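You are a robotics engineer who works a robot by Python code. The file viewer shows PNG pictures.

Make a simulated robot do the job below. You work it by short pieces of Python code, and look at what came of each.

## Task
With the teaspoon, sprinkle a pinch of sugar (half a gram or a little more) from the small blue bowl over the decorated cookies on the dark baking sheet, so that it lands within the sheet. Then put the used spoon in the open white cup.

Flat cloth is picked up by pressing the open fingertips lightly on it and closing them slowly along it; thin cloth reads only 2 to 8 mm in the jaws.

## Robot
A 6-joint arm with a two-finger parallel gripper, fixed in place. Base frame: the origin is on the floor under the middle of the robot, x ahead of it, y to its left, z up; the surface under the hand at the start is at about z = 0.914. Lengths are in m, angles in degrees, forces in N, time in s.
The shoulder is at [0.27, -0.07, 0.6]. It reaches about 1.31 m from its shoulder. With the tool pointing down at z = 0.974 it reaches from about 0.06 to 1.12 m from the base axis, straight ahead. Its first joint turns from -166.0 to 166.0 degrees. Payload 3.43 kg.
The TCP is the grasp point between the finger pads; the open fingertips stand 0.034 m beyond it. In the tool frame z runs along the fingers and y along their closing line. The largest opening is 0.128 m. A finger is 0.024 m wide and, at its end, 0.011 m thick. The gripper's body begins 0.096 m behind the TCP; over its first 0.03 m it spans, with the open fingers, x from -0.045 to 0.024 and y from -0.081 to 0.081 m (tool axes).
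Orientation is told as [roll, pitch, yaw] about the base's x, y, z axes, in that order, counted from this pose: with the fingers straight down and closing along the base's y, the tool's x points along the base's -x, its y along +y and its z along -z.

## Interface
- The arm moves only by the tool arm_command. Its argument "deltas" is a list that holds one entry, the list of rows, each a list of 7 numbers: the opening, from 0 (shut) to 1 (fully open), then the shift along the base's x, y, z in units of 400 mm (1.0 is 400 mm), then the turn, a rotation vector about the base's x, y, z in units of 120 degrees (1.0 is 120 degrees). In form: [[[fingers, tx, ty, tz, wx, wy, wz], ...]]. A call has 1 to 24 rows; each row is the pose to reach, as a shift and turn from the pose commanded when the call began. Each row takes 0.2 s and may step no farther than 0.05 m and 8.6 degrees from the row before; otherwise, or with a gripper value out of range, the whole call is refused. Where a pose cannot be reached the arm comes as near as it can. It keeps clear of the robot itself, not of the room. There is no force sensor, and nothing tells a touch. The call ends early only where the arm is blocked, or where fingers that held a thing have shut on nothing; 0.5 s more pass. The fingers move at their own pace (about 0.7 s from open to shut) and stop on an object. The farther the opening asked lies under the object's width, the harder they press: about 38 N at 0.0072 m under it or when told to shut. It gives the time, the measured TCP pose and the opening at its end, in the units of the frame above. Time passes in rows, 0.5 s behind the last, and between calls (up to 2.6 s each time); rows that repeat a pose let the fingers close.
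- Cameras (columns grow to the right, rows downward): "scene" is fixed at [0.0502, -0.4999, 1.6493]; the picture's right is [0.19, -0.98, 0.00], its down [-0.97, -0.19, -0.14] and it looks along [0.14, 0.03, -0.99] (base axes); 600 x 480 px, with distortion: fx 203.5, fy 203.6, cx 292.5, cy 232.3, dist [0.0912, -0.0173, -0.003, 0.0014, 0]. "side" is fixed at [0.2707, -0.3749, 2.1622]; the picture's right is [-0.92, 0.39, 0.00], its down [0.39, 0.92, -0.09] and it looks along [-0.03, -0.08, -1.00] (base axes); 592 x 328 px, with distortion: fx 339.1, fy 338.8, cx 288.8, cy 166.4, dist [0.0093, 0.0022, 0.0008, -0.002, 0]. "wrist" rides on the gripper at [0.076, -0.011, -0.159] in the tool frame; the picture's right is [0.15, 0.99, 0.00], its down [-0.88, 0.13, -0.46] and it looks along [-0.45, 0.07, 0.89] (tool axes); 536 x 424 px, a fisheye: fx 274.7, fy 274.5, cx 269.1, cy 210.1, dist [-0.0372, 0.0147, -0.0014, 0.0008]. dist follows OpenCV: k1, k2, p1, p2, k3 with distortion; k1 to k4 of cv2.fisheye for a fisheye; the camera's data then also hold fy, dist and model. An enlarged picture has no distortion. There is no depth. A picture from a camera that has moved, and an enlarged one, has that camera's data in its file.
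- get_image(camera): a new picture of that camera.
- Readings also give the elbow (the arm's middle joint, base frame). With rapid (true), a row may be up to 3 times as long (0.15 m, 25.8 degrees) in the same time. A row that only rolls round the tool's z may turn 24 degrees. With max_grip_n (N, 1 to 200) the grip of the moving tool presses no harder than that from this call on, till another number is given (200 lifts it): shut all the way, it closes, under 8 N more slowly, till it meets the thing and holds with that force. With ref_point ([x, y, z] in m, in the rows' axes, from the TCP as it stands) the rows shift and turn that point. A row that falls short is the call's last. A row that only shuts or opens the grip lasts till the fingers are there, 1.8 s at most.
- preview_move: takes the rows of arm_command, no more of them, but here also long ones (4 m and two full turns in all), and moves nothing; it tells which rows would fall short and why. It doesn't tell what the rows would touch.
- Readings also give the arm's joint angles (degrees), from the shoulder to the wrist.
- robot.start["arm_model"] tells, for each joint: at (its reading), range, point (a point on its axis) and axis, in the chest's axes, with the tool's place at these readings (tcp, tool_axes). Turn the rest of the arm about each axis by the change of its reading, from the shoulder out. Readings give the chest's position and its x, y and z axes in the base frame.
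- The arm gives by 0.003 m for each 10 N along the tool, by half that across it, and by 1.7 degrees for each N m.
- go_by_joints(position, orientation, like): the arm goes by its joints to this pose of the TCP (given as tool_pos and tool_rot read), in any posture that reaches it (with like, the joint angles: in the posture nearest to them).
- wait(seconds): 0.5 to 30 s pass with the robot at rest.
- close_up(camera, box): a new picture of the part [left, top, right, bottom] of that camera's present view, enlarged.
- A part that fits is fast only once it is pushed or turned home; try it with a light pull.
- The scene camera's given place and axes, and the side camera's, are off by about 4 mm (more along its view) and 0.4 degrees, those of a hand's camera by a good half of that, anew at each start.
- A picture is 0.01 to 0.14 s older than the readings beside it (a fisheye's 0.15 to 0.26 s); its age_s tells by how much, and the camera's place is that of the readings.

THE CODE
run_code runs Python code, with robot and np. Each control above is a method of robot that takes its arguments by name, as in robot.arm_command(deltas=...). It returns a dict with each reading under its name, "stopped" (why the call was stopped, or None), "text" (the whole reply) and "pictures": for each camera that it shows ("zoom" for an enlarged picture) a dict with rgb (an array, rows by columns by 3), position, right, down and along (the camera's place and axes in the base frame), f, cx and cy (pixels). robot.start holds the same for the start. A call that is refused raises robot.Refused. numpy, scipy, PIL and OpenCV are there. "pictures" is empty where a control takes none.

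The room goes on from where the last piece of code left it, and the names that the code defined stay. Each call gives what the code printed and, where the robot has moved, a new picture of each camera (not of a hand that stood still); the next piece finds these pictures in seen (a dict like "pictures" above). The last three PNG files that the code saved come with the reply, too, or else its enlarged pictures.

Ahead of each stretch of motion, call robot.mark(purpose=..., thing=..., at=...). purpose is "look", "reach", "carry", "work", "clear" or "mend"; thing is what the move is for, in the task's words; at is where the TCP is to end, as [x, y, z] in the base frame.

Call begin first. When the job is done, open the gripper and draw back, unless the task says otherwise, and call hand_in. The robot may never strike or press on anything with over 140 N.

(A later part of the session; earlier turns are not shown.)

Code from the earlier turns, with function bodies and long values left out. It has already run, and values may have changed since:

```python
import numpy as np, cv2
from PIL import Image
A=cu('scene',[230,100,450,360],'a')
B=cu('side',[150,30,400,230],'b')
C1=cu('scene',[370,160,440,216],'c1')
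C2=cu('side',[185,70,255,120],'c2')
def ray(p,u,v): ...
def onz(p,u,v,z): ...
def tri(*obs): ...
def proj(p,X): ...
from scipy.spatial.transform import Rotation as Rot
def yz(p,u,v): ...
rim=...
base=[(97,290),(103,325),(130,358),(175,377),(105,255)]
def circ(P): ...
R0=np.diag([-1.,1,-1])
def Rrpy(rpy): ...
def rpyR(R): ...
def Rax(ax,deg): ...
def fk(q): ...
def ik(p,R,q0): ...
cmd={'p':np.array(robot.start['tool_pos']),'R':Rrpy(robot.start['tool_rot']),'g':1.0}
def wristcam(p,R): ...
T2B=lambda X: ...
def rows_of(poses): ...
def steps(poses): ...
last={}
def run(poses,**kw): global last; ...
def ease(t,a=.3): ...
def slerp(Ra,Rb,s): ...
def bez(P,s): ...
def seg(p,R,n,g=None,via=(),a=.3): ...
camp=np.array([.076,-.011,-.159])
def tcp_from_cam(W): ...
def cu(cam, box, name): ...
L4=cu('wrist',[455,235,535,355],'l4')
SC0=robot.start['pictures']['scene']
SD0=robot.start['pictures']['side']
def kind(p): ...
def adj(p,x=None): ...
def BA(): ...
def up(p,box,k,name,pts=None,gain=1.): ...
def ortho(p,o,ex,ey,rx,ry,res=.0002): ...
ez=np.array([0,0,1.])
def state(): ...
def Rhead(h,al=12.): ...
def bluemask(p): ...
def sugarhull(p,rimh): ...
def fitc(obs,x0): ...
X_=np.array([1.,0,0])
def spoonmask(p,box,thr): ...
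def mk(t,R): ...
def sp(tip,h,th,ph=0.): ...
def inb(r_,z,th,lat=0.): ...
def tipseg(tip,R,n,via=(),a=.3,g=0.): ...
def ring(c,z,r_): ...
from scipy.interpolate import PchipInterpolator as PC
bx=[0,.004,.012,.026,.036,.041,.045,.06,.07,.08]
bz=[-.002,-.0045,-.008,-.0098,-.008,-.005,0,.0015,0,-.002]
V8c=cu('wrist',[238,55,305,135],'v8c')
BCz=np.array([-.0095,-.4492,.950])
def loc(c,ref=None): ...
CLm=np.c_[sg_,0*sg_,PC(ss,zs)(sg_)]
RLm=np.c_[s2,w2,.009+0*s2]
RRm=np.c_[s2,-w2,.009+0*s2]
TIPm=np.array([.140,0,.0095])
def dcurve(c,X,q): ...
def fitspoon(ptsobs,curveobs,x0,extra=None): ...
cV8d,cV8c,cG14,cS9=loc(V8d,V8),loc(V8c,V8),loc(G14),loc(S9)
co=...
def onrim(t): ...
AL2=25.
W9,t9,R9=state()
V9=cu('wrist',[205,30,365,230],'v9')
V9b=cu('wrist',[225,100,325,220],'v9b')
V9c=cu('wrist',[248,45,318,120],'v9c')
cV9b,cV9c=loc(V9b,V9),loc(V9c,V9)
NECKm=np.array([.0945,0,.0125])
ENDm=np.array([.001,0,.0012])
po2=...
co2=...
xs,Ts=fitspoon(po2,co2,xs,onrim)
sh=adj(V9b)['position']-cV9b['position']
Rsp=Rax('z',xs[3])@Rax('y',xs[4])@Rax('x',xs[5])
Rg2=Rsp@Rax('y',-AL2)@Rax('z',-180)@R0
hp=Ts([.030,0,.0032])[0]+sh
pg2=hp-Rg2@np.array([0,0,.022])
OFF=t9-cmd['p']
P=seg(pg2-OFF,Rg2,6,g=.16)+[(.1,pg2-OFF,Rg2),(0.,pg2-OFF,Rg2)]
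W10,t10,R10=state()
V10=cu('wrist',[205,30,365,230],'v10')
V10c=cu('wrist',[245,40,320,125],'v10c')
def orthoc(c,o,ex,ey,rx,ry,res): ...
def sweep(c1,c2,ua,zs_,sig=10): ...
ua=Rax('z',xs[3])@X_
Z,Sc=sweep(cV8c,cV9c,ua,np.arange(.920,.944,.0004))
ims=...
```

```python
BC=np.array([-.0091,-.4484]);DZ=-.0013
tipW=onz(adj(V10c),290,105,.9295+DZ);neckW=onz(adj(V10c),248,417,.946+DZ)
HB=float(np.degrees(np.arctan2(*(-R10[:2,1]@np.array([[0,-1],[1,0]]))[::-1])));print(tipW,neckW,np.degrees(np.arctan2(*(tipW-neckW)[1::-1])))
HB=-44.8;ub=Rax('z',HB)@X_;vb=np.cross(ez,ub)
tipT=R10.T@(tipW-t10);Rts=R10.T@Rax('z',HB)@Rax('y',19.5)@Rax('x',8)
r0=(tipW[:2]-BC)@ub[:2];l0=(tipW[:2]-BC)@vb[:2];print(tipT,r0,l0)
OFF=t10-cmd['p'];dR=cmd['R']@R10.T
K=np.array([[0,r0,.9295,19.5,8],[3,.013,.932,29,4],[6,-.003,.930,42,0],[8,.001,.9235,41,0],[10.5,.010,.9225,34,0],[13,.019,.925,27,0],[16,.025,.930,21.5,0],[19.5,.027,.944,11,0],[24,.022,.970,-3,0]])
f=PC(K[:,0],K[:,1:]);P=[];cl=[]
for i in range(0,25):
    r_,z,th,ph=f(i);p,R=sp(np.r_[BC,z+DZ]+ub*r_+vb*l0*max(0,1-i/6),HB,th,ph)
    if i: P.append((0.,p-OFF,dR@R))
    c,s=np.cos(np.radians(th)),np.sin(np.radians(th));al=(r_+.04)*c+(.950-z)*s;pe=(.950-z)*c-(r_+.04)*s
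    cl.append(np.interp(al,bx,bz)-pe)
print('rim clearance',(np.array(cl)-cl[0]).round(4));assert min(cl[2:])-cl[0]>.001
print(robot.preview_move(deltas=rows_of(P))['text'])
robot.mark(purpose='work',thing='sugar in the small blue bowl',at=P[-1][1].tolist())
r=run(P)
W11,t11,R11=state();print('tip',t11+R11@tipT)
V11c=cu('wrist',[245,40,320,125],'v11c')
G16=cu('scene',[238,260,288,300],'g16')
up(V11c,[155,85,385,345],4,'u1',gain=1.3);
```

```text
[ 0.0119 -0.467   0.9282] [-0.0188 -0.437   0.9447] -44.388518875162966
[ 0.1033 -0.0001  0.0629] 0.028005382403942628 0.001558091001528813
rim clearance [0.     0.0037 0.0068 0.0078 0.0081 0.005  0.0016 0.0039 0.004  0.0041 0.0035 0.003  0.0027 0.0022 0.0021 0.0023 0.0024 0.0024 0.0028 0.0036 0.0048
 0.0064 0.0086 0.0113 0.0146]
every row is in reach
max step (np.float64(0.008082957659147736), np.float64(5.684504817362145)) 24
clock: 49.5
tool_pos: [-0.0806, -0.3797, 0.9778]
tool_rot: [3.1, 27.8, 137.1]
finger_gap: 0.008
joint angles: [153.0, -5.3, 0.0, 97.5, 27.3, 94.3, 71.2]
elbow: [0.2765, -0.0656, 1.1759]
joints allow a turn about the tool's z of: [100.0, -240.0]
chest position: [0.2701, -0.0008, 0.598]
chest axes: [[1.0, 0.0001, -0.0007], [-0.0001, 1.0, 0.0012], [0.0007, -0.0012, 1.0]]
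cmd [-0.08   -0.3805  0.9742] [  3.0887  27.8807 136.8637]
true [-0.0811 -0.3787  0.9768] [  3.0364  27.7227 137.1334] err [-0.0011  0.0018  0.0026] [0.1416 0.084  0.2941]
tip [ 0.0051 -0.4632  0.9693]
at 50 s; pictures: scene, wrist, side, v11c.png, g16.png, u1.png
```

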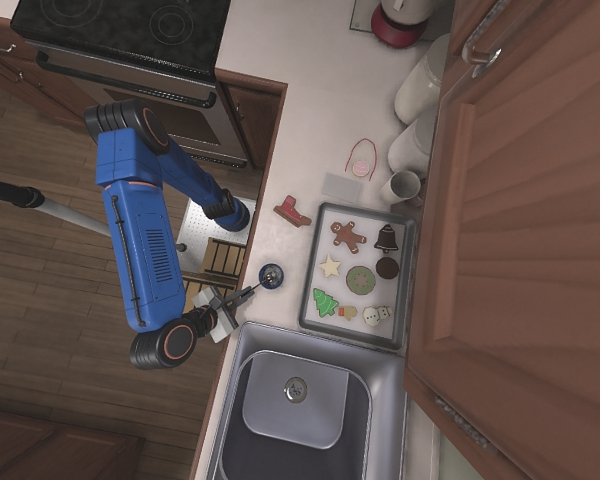

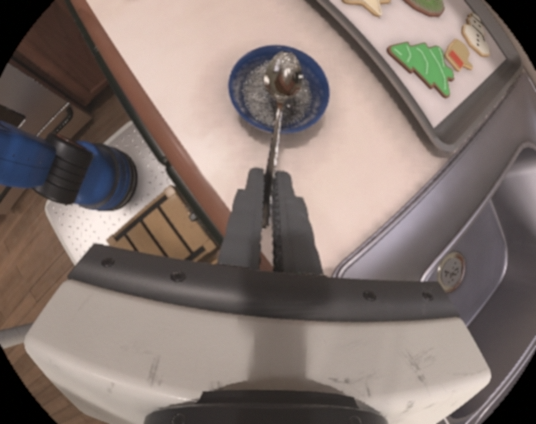

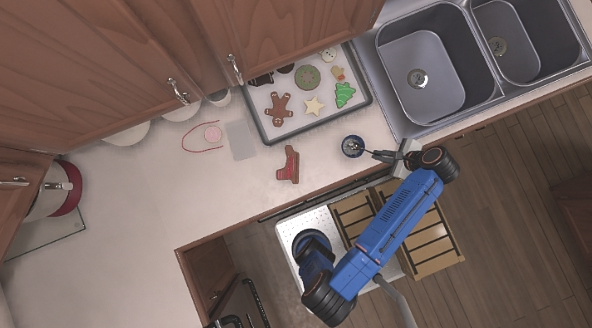

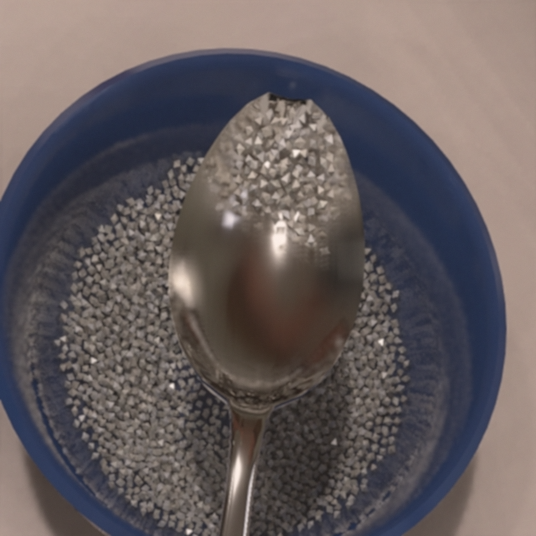

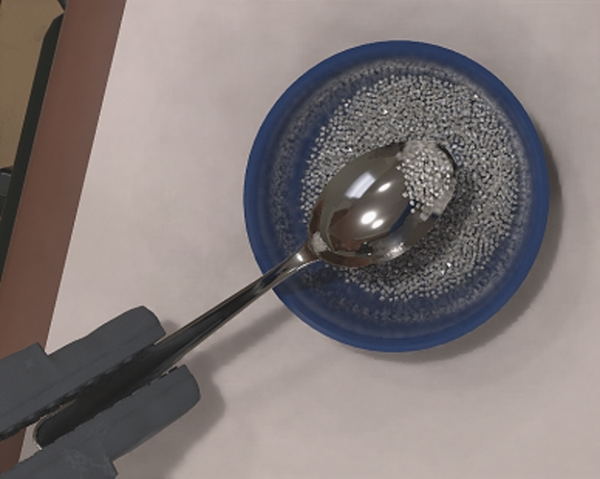

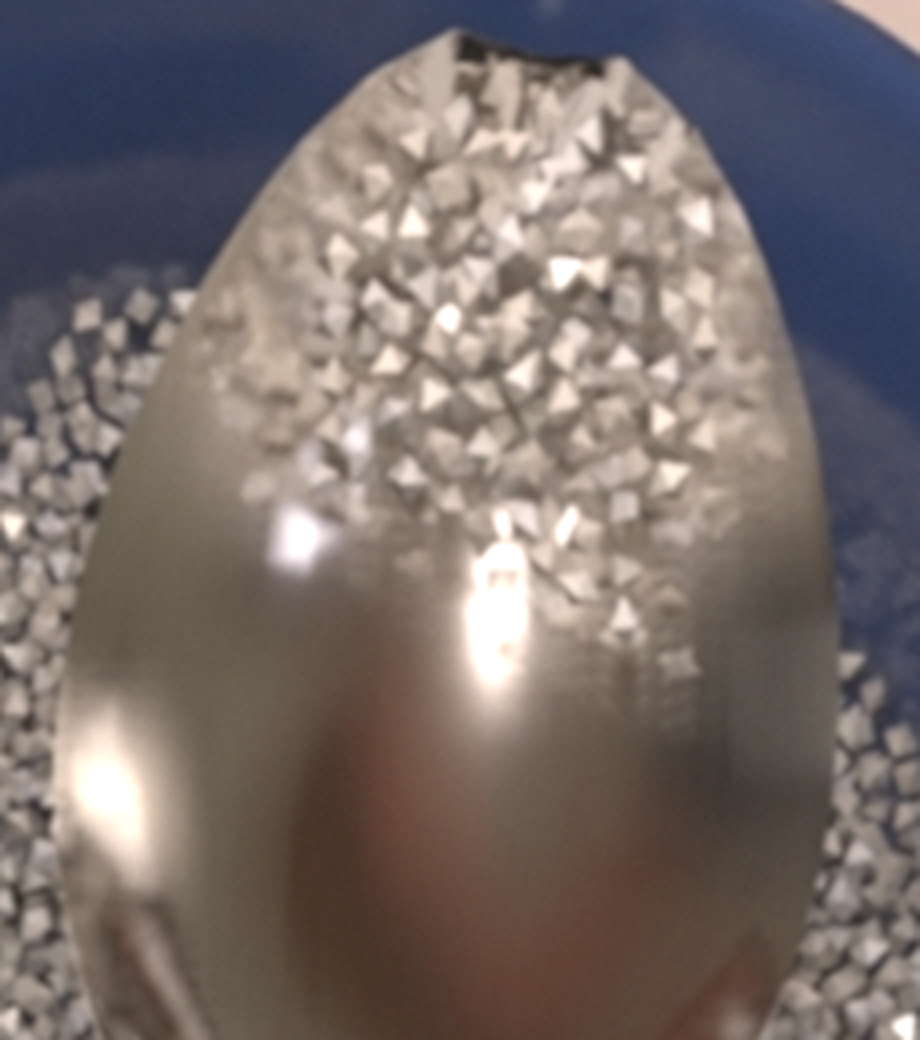

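```python
def keypath(K,n=None,off=None):
    K=np.array(K,float);f=PC(K[:,0],K[:,1:]);off=OFF if off is None else off;out=[]
    for i in range(1,int(K[-1,0])+1):
        k=f(i);p,R=sp(k[:3],*k[3:]);out.append((0.,p-off,R))
    return out
def bk(i,r_,z,th,h,ph=0): return [i,*(np.r_[BC,z+DZ]+Rax('z',h)@X_*r_),h,th,ph]
def check(P,q):
    for g,p,R in P[1::3]+P[-1:]:
        q,e=ik(p,R,q);J=fk(q)[2];print(q.round(),'wrist',J[5].round(3),'cam',(p+R@camp).round(3),'tip',(p+R@tipT).round(3),'low',round(min((p+R@np.array(c))[2] for c in [(-.012,.015,.034),(-.012,-.015,.034),(.012,.015,.034),(.012,-.015,.034),(-.028,0,.013),(-.045,.081,-.096),(-.045,-.081,-.096),(.024,.081,-.096),(.024,-.081,-.096)]),3),round(e,4))
OFF=np.array([.0004,.0015,.002])
P=keypath([bk(0,.022,.970,-3,-44.8),bk(5,.020,.993,-18,-55),bk(10,.018,1.013,-31,-65)])
check(P,last['joint angles'])
print(robot.preview_move(deltas=rows_of(P))['text'])
robot.mark(purpose='work',thing='sugar in the small blue bowl',at=P[-1][1].tolist())
r=run(P)
W12,t12,R12=state()
V12c=cu('wrist',[245,40,320,125],'v12c')
G17=cu('scene',[250,262,282,288],'g17')
up(V12c,[155,85,385,425],3,'u1',gain=1.3);
```

```text
[156.  -6.   0. 101.  33.  94.  72.] wrist [-0.161 -0.263  1.178] cam [-0.079 -0.343  1.144] tip [ 0.004 -0.466  0.976] low 0.935 0.0
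[160.  -8.   0. 106.  42.  92.  72.] wrist [-0.157 -0.224  1.149] cam [-0.081 -0.316  1.133] tip [ 0.002 -0.466  0.99 ] low 0.932 0.0
[164. -10.   0. 111.  50.  90.  72.] wrist [-0.142 -0.192  1.12 ] cam [-0.076 -0.292  1.12 ] tip [-0.    -0.466  1.002] low 0.93 0.0
[165. -12.   0. 115.  55.  89.  72.] wrist [-0.128 -0.175  1.1  ] cam [-0.07  -0.278  1.111] tip [-0.002 -0.466  1.01 ] low 0.929 0.0
would fall short: row 10 (row 10: joint 1 at its end (1 is at the shoulder); short by 0.006 m and 5.0 degrees; no clear posture reaches the last pose from here; it does with the tool turned by [4.0, -7.0, 12.0] degrees about the base axes)
max step (np.float64(0.004281980588636588), np.float64(3.7354906794686915)) 10
clock: 52.1
tool_pos: [-0.0542, -0.3671, 0.9627]
tool_rot: [3.8, 51.7, 120.5]
finger_gap: 0.008
joint angles: [163.9, -10.5, 0.0, 111.9, 50.9, 90.3, 72.2]
elbow: [0.3269, -0.0535, 1.1684]
out of reach, approached as far as the arm can: row 10 (row 10: joint 1 at its end (1 is at the shoulder); short by 0.005 m and 5.0 degrees)
joints allow a turn about the tool's z of: [100.0, -240.0]
chest position: [0.2702, -0.0007, 0.598]
chest axes: [[1.0, 0.0, -0.0008], [0.0, 1.0, 0.001], [0.0008, -0.001, 1.0]]
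cmd [-0.0486 -0.3667  0.9594] [  4.0149  55.8464 117.4188]
true [-0.0539 -0.3681  0.9634] [  3.496   51.6201 120.2945] err [-0.0052 -0.0014  0.004 ] [3.8502 1.7711 3.2928]
at 53 s; pictures: scene, wrist, side, v12c.png, g17.png, u1.png
```

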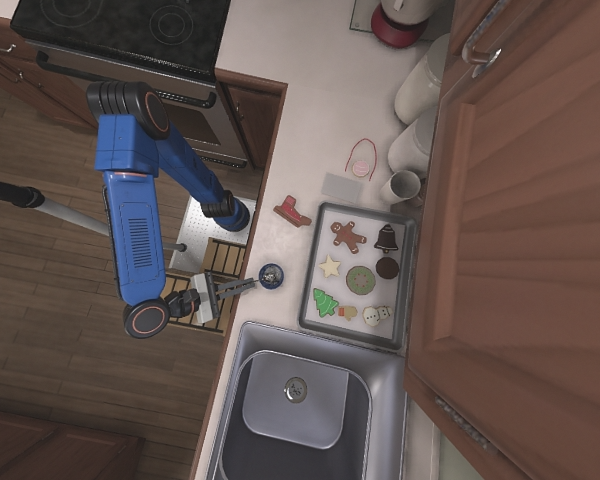

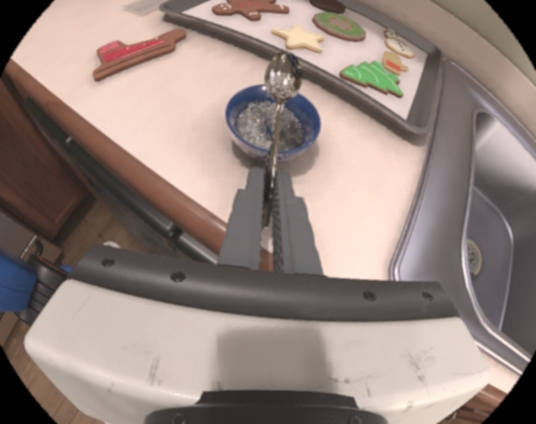

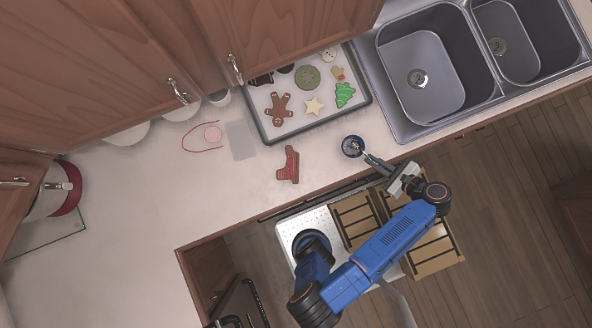

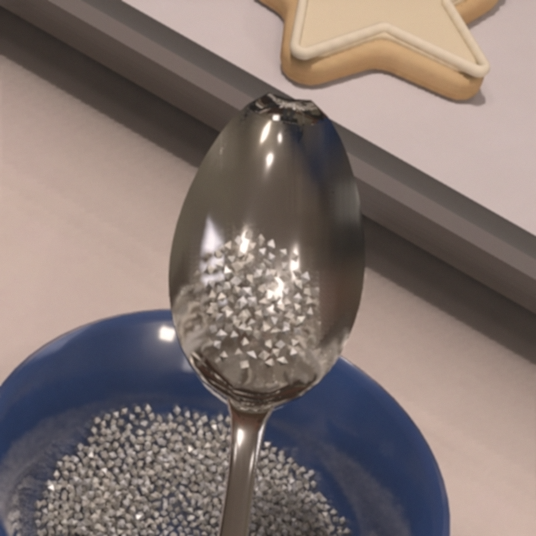

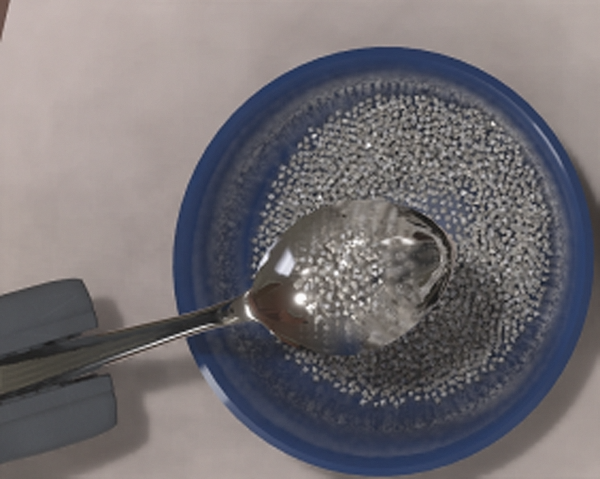

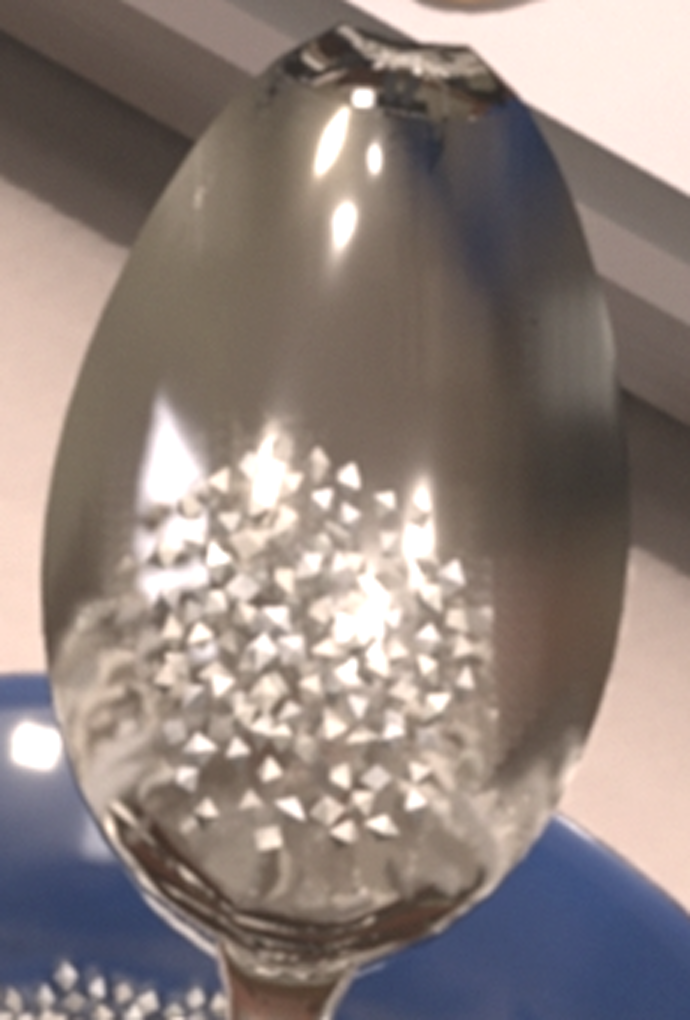

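```python
cmd['p']=t12-np.array([-.0005,.0015,.0022]);cmd['R']=R12.copy()
def hpr(R):
    return Rot.from_matrix(R@Rts).as_euler('ZYX',degrees=True)
def cur(): return [0,*(cmd['p']+OFF+cmd['R']@tipT),*hpr(cmd['R'])]
def safe(P):
    t=robot.preview_move(deltas=rows_of(P))['text'];print(t);assert t.startswith('every row')
print(cur())
HB=-76.
P=keypath([cur(),bk(4,.018,.985,-12,-69),bk(10,.016,.956,15,HB)])
check(P,last['joint angles']);safe(P)
robot.mark(purpose='work',thing='sugar in the small blue bowl',at=P[-1][1].tolist())
r=run(P)
W13,t13,R13=state();print(t13+R13@tipT,hpr(R13))
V13=cu('wrist',[205,20,365,200],'v13')
V13c=cu('wrist',[245,40,320,125],'v13c')
G18=cu('scene',[250,262,288,292],'g18')
for z in (.948,.95): print(z,circ([onz(adj(V13),*q,z) for q in bluemask(V13)]))
```

```text
[0, np.float64(0.0009383459715510412), np.float64(-0.4678087894546774), np.float64(1.0052357012903261), np.float64(-61.78348664791168), np.float64(-26.76488235203526), np.float64(0.16091369145945741)]
[162. -13.   0. 111.  45.  87.  79.] wrist [-0.115 -0.196  1.143] cam [-0.057 -0.301  1.13 ] tip [-0.001 -0.468  0.992] low 0.931 0.0
[157. -15.   0. 108.  33.  84.  90.] wrist [-0.082 -0.222  1.184] cam [-0.035 -0.325  1.148] tip [-0.004 -0.466  0.977] low 0.938 0.0
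[148. -15.   0. 104.  18.  84. 104.] wrist [-0.052 -0.269  1.223] cam [-0.015 -0.364  1.161] tip [-0.005 -0.466  0.962] low 0.95 0.0
[142. -14.   0. 100.   8.  88. 113.] wrist [-0.035 -0.312  1.244] cam [-0.004 -0.398  1.166] tip [-0.006 -0.465  0.953] low 0.961 0.0
every row is in reach
max step (np.float64(0.006337485761845102), np.float64(4.977795434010949)) 10
clock: 55.0
tool_pos: [-0.0324, -0.3545, 0.9995]
tool_rot: [2.5, 10.1, 105.6]
finger_gap: 0.008
joint angles: [142.2, -14.0, 0.0, 99.7, 8.5, 88.1, 112.8]
elbow: [0.3443, -0.012, 1.1635]
joints allow a turn about the tool's z of: [60.0, -280.0]
chest position: [0.2703, -0.0007, 0.5979]
chest axes: [[1.0, 0.0, -0.001], [0.0, 1.0, 0.001], [0.001, -0.001, 1.0]]
cmd [-0.0331 -0.3563  0.9969] [  2.249    9.8673 105.3781]
true [-0.033  -0.3556  0.9994] [  2.4009  10.1023 105.4073] err [0.0001 0.0006 0.0026] [-0.2662  0.0819  0.0029]
[-0.0056 -0.465   0.9557] [-76.0354  14.7615  -0.1488]
0.948 (array([-0.009 , -0.4506]), np.float64(0.04291220634799672), np.float64(7.939249954521916e-05))
0.95 (array([-0.0089, -0.4502]), np.float64(0.04252794343516776), np.float64(7.868156911940282e-05))
at 55 s; pictures: scene, wrist, side, v13.png, v13c.png, g18.png
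```

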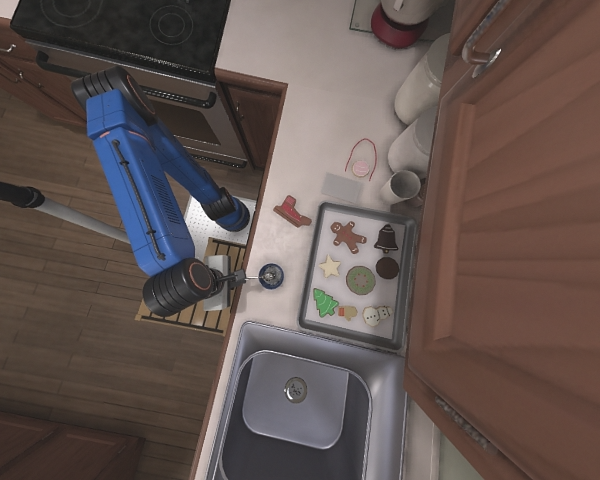

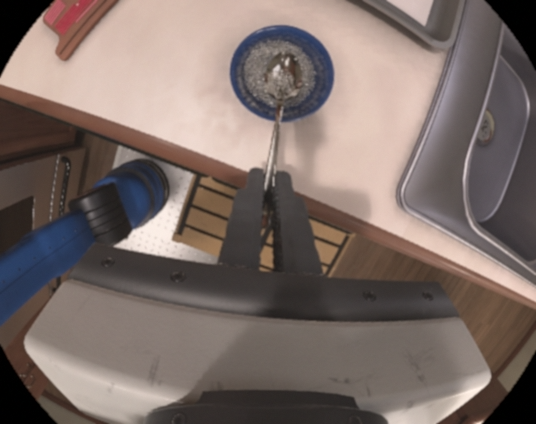

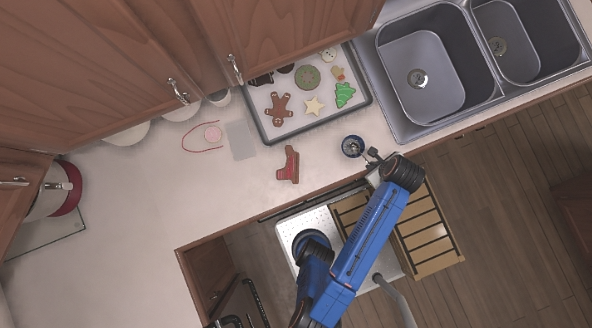

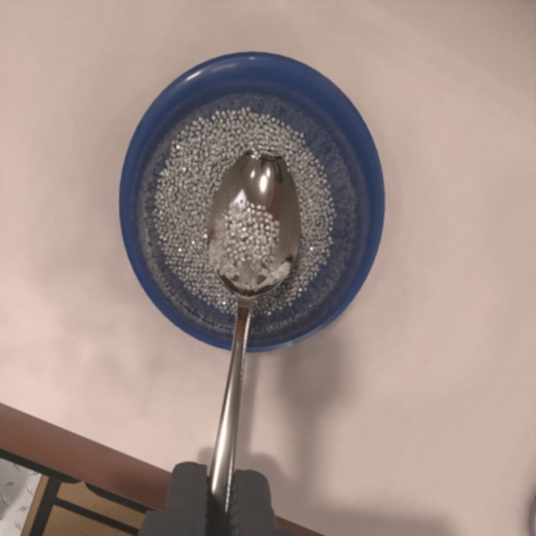

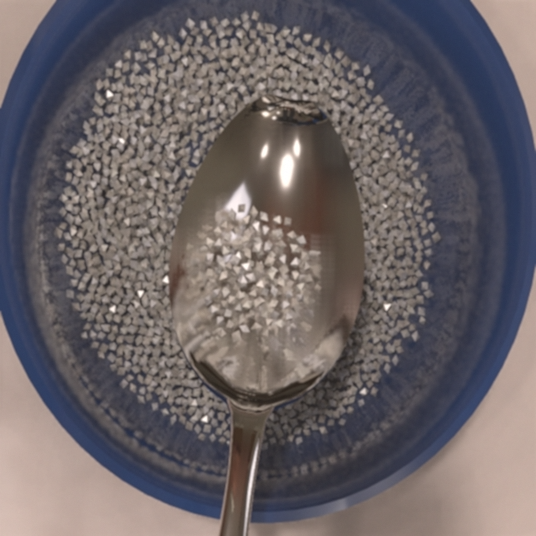

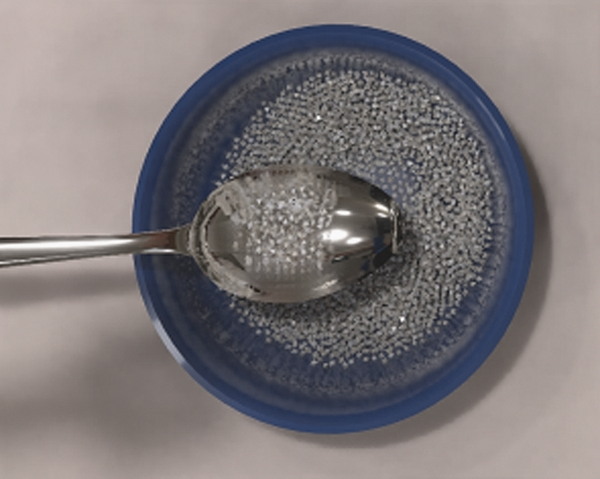

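```python
BC=np.array([-.009,-.4503]);OFF=np.array([.0001,.0006,.0023])
KK=[(3,.009,.936,26.5),(5,.011,.9268,29.5),(7,.0155,.9248,28.5),(9,.020,.9262,25.7),(11.5,.0255,.931,20.5),(15,.028,.944,10),(20,.022,.974,-8)]
for i,r_,z,th in KK:
    c,s=np.cos(np.radians(th)),np.sin(np.radians(th));al=(r_+.04)*c+(.950-z)*s;pe=(.950-z)*c-(r_+.04)*s;print(round(np.interp(al,bx,bz)-pe-cl[0],4),end=' ')
P=keypath([cur()]+[bk(*k,HB) for k in KK])
safe(P)
robot.mark(purpose='work',thing='sugar in the small blue bowl',at=P[-1][1].tolist())
r=run(P)
W14,t14,R14=state();print(t14+R14@tipT,hpr(R14))
V14c=cu('wrist',[245,40,320,125],'v14c')
G19=cu('scene',[250,262,288,292],'g19')
up(V14c,[155,80,385,420],3,'u1',gain=1.3);
```

```text
0.0067 0.0028 0.0025 0.0022 0.0023 0.003 0.0127 every row is in reach
max step (np.float64(0.0036363251109480534), np.float64(4.841820362872987)) 20
clock: 59.5
tool_pos: [-0.0328, -0.3535, 0.9672]
tool_rot: [3.1, 32.7, 105.7]
finger_gap: 0.008
joint angles: [155.6, -17.6, 0.0, 110.4, 32.4, 79.8, 95.8]
elbow: [0.3893, -0.0148, 1.1603]
joints allow a turn about the tool's z of: [70.0, -260.0]
chest position: [0.2703, -0.0006, 0.5979]
chest axes: [[1.0, 0.0, -0.001], [0.0, 1.0, 0.0009], [0.001, -0.0009, 1.0]]
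cmd [-0.0333 -0.355   0.9671] [  2.89    32.8598 105.6164]
true [-0.0332 -0.3539  0.9688] [  2.9144  32.6994 105.5725] err [0.0001 0.0012 0.0017] [ 0.149   0.0629 -0.0571]
[-0.0038 -0.4711  0.9718] [-76.0536  -7.8403  -0.0253]
at 60 s; pictures: scene, wrist, side, v14c.png, g19.png, u1.png
```

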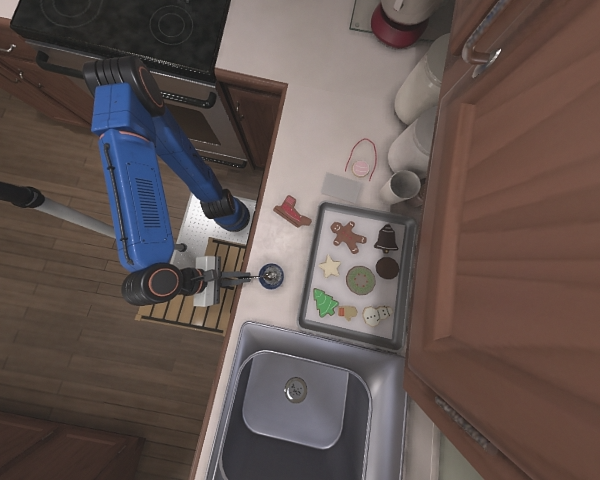

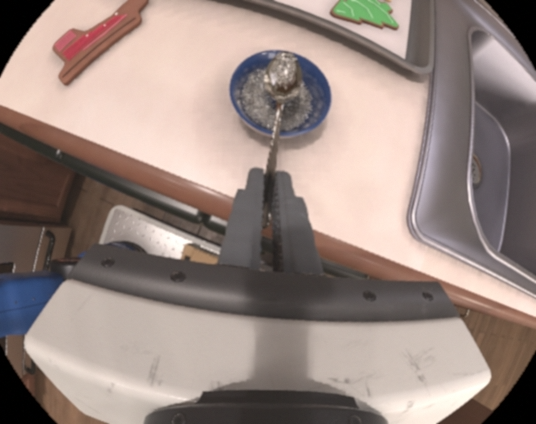

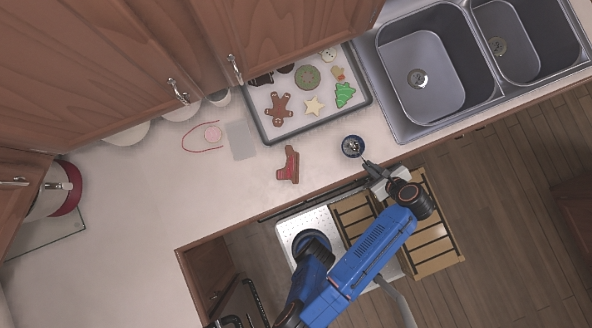

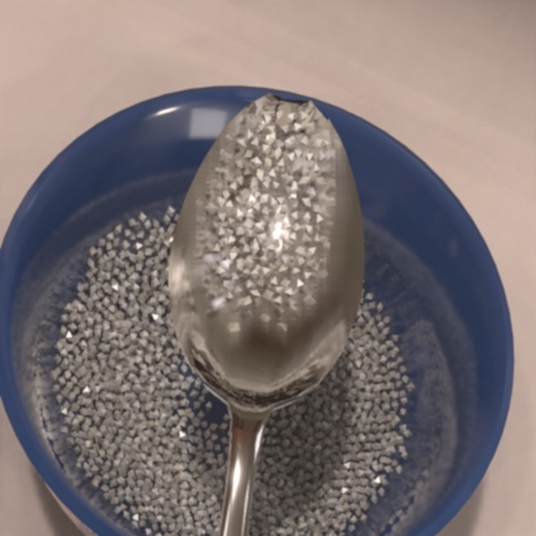

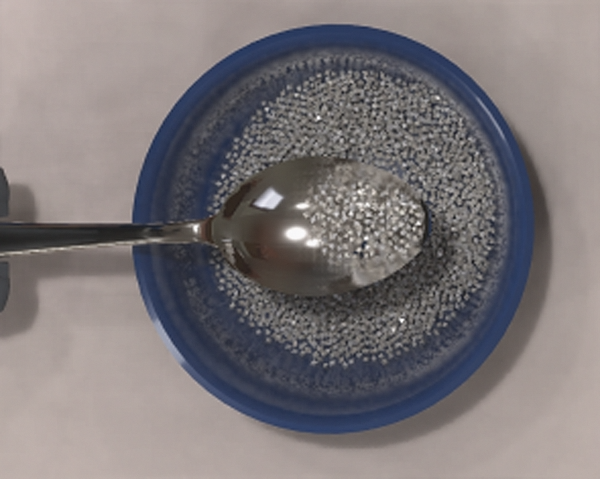

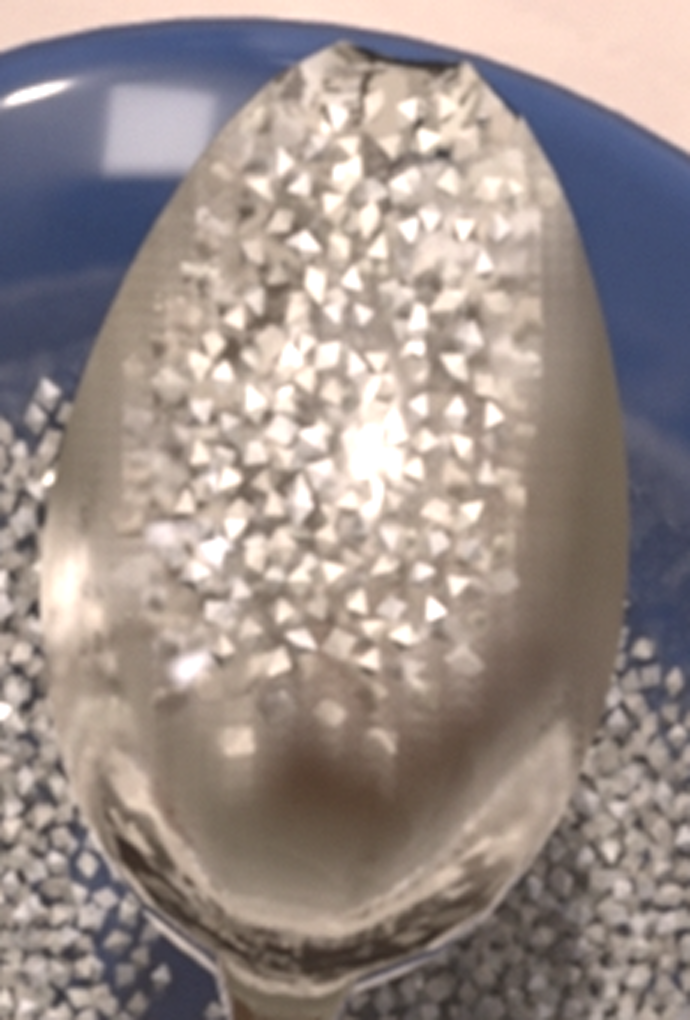

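```python
ims=[robot.close_up(camera='wrist',box=[264,52,304,90])['pictures']['zoom'] for _ in range(2)]
V14d=ims[0];print(V14d['f'])
tp=t14+R14@tipT;Rs=R14@Rts
I=ortho(V14d,tp-Rs[:,2]*.002,-Rs[:,1],Rs[:,0],(-.015,.015),(-.034,.004),.000035)
Image.fromarray(np.clip((I.astype(float)-50)*1.45,0,255).astype(np.uint8)).save('o.png')
for p,uv in [(A,(474,20)),(A,(421,470)),(B,(244,83)),(B,(420,16)),(B,(5,181)),(B,(172,115))]:
    o_,d=yz(adj(p),*uv); print(uv,[(z,float(round(o_[0]+d[0]*(o_[1]-z),3))) for z in (1.3,1.35,1.4,1.45)])
rimL4=[(355,165),(368,133),(400,106),(440,89),(475,87),(498,105),(499,135),(480,163),(445,187),(400,198),(368,190)]
rimC2=[(193,177),(225,201),(265,211),(310,199),(340,170),(355,135),(355,110)]
CUP,e=fitc([(C1,rim),(C2,rimC2),(L4,rimL4)],[.357,-.81,1.02,.047]);print('cup',CUP,e)
print('base',circ([onz(adj(C1),*q,.914) for q in base]))
for n_,uv in dict(ginger=(320,248),star=(286,307),wreath=(343,332),tree=(277,376),mitten=(318,392),snow=(372,397),bell=(391,255),choc=(393,310),c1=(268,182),c2=(446,216),c3=(416,463),c4=(224,423)).items(): print(n_,onz(adj(A),*uv,.928))
print('handle',tri((adj(SC0),470,58),(adj(SD0),187,103)))
```

```text
1999.5
(474, 20) [(1.3, -0.705), (1.35, -0.676), (1.4, -0.646), (1.45, -0.617)]
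(421, 470) [(1.3, -0.704), (1.35, -0.675), (1.4, -0.646), (1.45, -0.617)]
(244, 83) [(1.3, -0.694), (1.35, -0.675), (1.4, -0.657), (1.45, -0.638)]
(420, 16) [(1.3, -0.688), (1.35, -0.669), (1.4, -0.651), (1.45, -0.633)]
(5, 181) [(1.3, -0.692), (1.35, -0.673), (1.4, -0.655), (1.45, -0.636)]
(172, 115) [(1.3, -0.69), (1.35, -0.671), (1.4, -0.653), (1.45, -0.634)]
cup [ 0.3644 -0.8113  1.0156  0.0479] 0.0005661302684818448
base (array([ 0.3642, -0.8118]), np.float64(0.03642355724382286), np.float64(0.00021090175242747373))
ginger [ 0.1832 -0.6837  0.928 ]
star [ 0.0625 -0.6395  0.928 ]
wreath [ 0.0386 -0.7497  0.928 ]
tree [-0.0612 -0.6446  0.928 ]
mitten [-0.0741 -0.7215  0.928 ]
snow [-0.0637 -0.818   0.928 ]
bell [ 0.1967 -0.8173  0.928 ]
choc [ 0.096  -0.8346  0.928 ]
c1 [ 0.2899 -0.5647  0.928 ]
c2 [ 0.2923 -0.9111  0.928 ]
c3 [-0.1582 -0.9095  0.928 ]
c4 [-0.1581 -0.5667  0.928 ]
handle (array([ 0.4085, -0.6898,  1.3568]), [0.0159, 0.0159])
at 60 s; pictures: o.png
```

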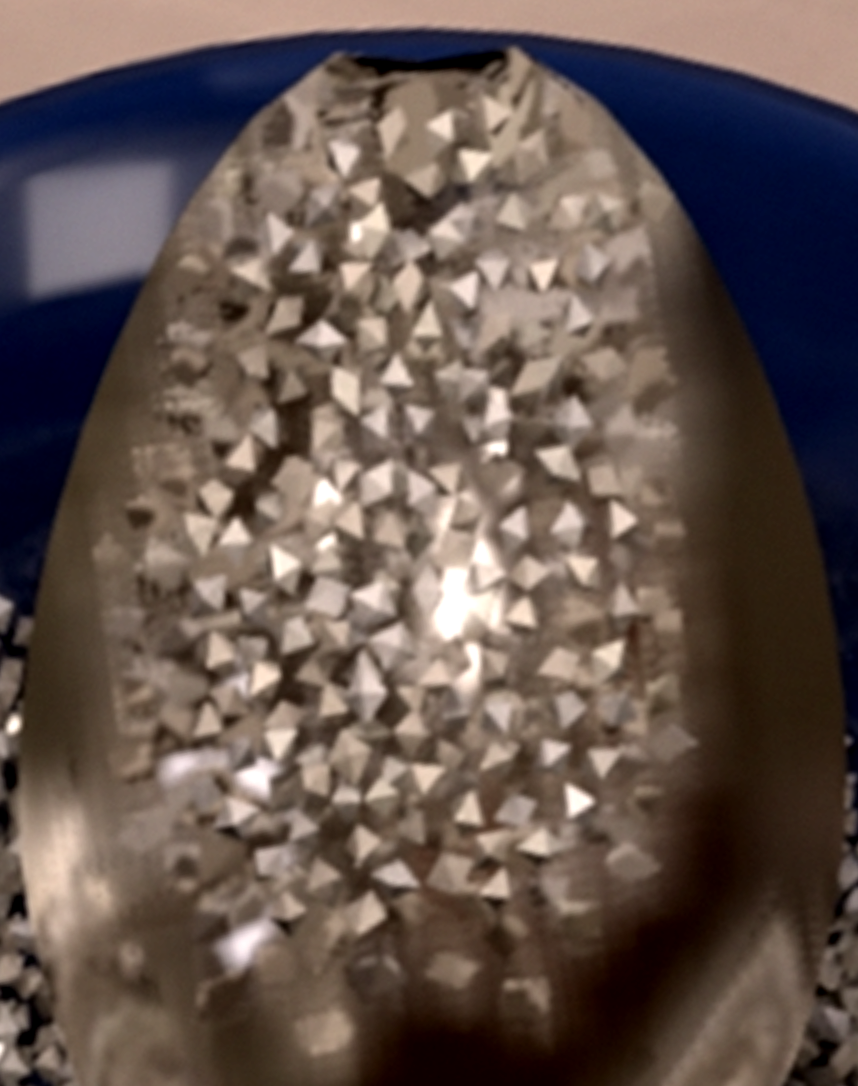

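```python
HB=-60.
OFF=np.array([.0001,.0009,.002])
P=keypath([cur(),bk(5,.022,1.000,-23,-76),bk(6,.022,1.000,-23,-75),bk(11,.018,.976,-4,-67),bk(16,.015,.954,16,HB)])
check(P,last['joint angles']);safe(P)
robot.mark(purpose='work',thing='sugar in the small blue bowl',at=P[-1][1].tolist())
r=run(P)
W15,t15,R15=state();print(t15+R15@tipT,hpr(R15))
V15=cu('wrist',[205,15,365,200],'v15')
V15c=cu('wrist',[245,40,320,125],'v15c')
G20=cu('scene',[250,262,288,292],'g20')
for z in (.948,.95): print(z,circ([onz(adj(V15),*q,z) for q in bluemask(V15)]))
```

```text
[160. -18.   0. 114.  42.  79.  89.] wrist [-0.065 -0.192  1.15 ] cam [-0.027 -0.304  1.132] tip [-0.004 -0.472  0.987] low 0.93 0.0
[162. -18.   0. 116.  49.  80.  85.] wrist [-0.069 -0.177  1.13 ] cam [-0.03  -0.291  1.125] tip [-0.004 -0.473  0.997] low 0.93 0.0
[161. -16.   0. 113.  43.  82.  85.] wrist [-0.084 -0.193  1.149] cam [-0.038 -0.302  1.133] tip [-0.003 -0.471  0.99 ] low 0.932 0.0
[154. -14.   0. 105.  29.  85.  90.] wrist [-0.089 -0.242  1.197] cam [-0.037 -0.34   1.153] tip [-0.002 -0.468  0.973] low 0.942 0.0
[148. -12.   0. 100.  17.  88.  94.] wrist [-0.082 -0.292  1.229] cam [-0.027 -0.376  1.163] tip [-0.002 -0.465  0.959] low 0.953 0.0
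[143. -10.   0.  97.   9.  90.  96.] wrist [-0.07  -0.329  1.245] cam [-0.017 -0.402  1.165] tip [-0.002 -0.464  0.951] low 0.961 0.0
every row is in reach
max step (np.float64(0.0055173329691603325), np.float64(5.312764029752536)) 16
clock: 63.3
tool_pos: [-0.0586, -0.3658, 0.9996]
tool_rot: [2.6, 9.1, 121.4]
finger_gap: 0.008
joint angles: [143.2, -10.3, 0.0, 96.5, 8.8, 90.4, 96.0]
elbow: [0.3143, -0.0352, 1.1716]
joints allow a turn about the tool's z of: [70.0, -260.0]
chest position: [0.2702, -0.0008, 0.598]
chest axes: [[1.0, 0.0, -0.0009], [0.0, 1.0, 0.0011], [0.0009, -0.0011, 1.0]]
cmd [-0.0577 -0.3675  0.9968] [  2.2247   8.8676 121.3741]
true [-0.0594 -0.3668  0.9995] [  2.3179   8.9849 121.4217] err [-0.0017  0.0007  0.0027] [-0.148   0.0175  0.0332]
[-0.0032 -0.4636  0.9537] [-59.9923  15.8806  -0.0928]
0.948 (array([-0.0111, -0.4501]), np.float64(0.042893054181943134), np.float64(6.281354970226958e-05))
0.95 (array([-0.0112, -0.4497]), np.float64(0.04250669935030695), np.float64(6.224776302928391e-05))
at 64 s; pictures: scene, wrist, side, v15.png, v15c.png, g20.png
```

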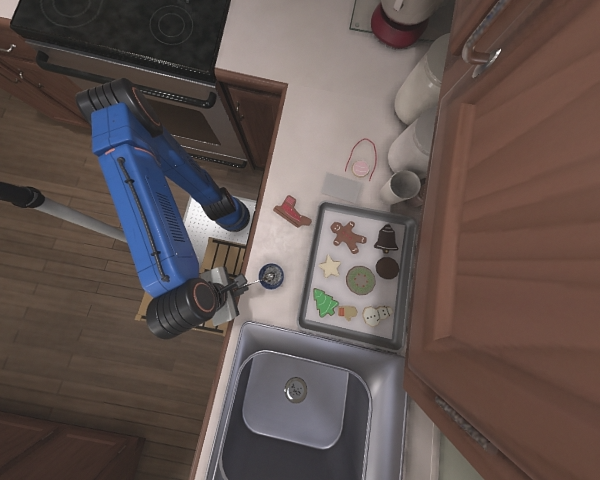

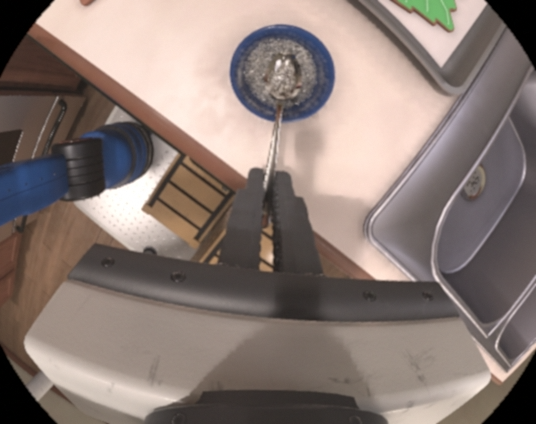

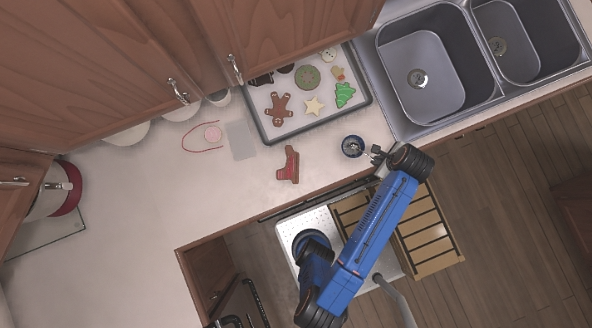

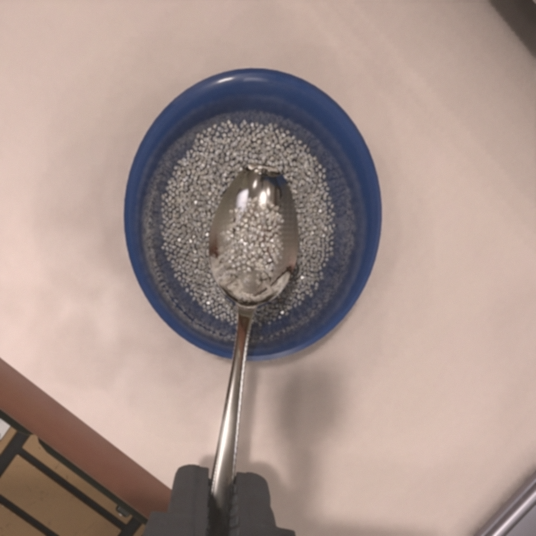

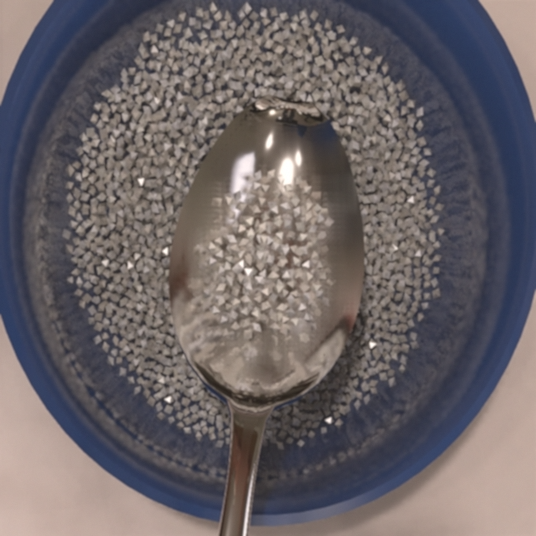

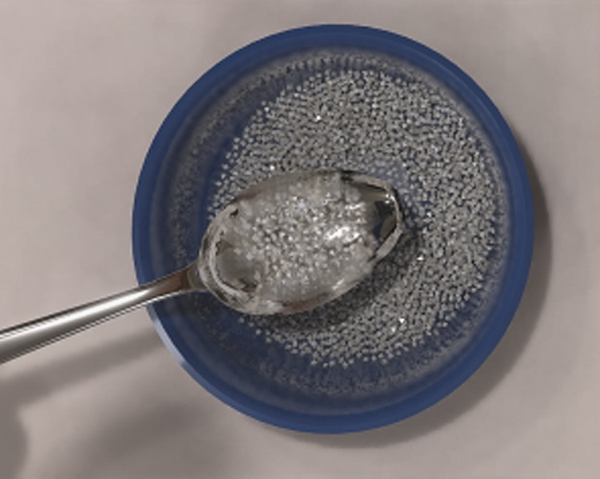

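```python
BC=np.array([-.0092,-.4502]);OFF=np.array([.0001,.0006,.0024])
KK=[(3,.008,.934,27),(5,.011,.9255,30.5),(7,.0155,.924,29),(9,.020,.9252,26.3),(11,.0245,.9285,22.5),(13,.028,.934,17.5),(16,.029,.946,8),(21,.022,.977,-11)]
for i,r_,z,th in KK:
    c,s=np.cos(np.radians(th)),np.sin(np.radians(th));al=(r_+.04)*c+(.950-z)*s;pe=(.950-z)*c-(r_+.04)*s;print(round(np.interp(al,bx,bz)-pe-cl[0],4),end=' ')
P=keypath([cur()]+[bk(*k,HB) for k in KK])
safe(P)
robot.mark(purpose='work',thing='sugar in the small blue bowl',at=P[-1][1].tolist())
r=run(P)
W16,t16,R16=state();print(t16+R16@tipT,hpr(R16))
V16c=cu('wrist',[245,40,320,125],'v16c')
G21=cu('scene',[250,262,288,292],'g21')
V16d=robot.close_up(camera='wrist',box=[264,52,304,90])['pictures']['zoom']
tp=t16+R16@tipT;Rs=R16@Rts
I=ortho(V16d,tp-Rs[:,2]*.002,-Rs[:,1],Rs[:,0],(-.015,.015),(-.036,.004),.000035)
Image.fromarray(np.clip((I.astype(float)-50)*1.45,0,255).astype(np.uint8)).save('o.png')
```

```text
0.0049 0.0027 0.0023 0.0019 0.002 0.0021 0.0026 0.0121 every row is in reach
max step (np.float64(0.004015196087601247), np.float64(4.478230535144355)) 21
clock: 68.1
tool_pos: [-0.0589, -0.365, 0.9655]
tool_rot: [3.3, 35.7, 121.9]
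finger_gap: 0.008
joint angles: [157.9, -10.7, 0.0, 106.0, 35.9, 88.1, 79.0]
elbow: [0.3262, -0.0492, 1.1706]
joints allow a turn about the tool's z of: [90.0, -250.0]
chest position: [0.2702, -0.0007, 0.598]
chest axes: [[1.0, 0.0001, -0.0009], [-0.0001, 1.0, 0.001], [0.0009, -0.001, 1.0]]
cmd [-0.0588 -0.3656  0.9637] [  2.9944  35.8585 121.6753]
true [-0.0602 -0.3653  0.9666] [  3.2169  35.7355 121.8315] err [-0.0014  0.0004  0.0029] [0.0096 0.2182 0.0261]
[ 0.0004 -0.4695  0.9759] [-59.9383 -10.8825  -0.1875]
at 68 s; pictures: scene, wrist, side, v16c.png, g21.png, o.png
```

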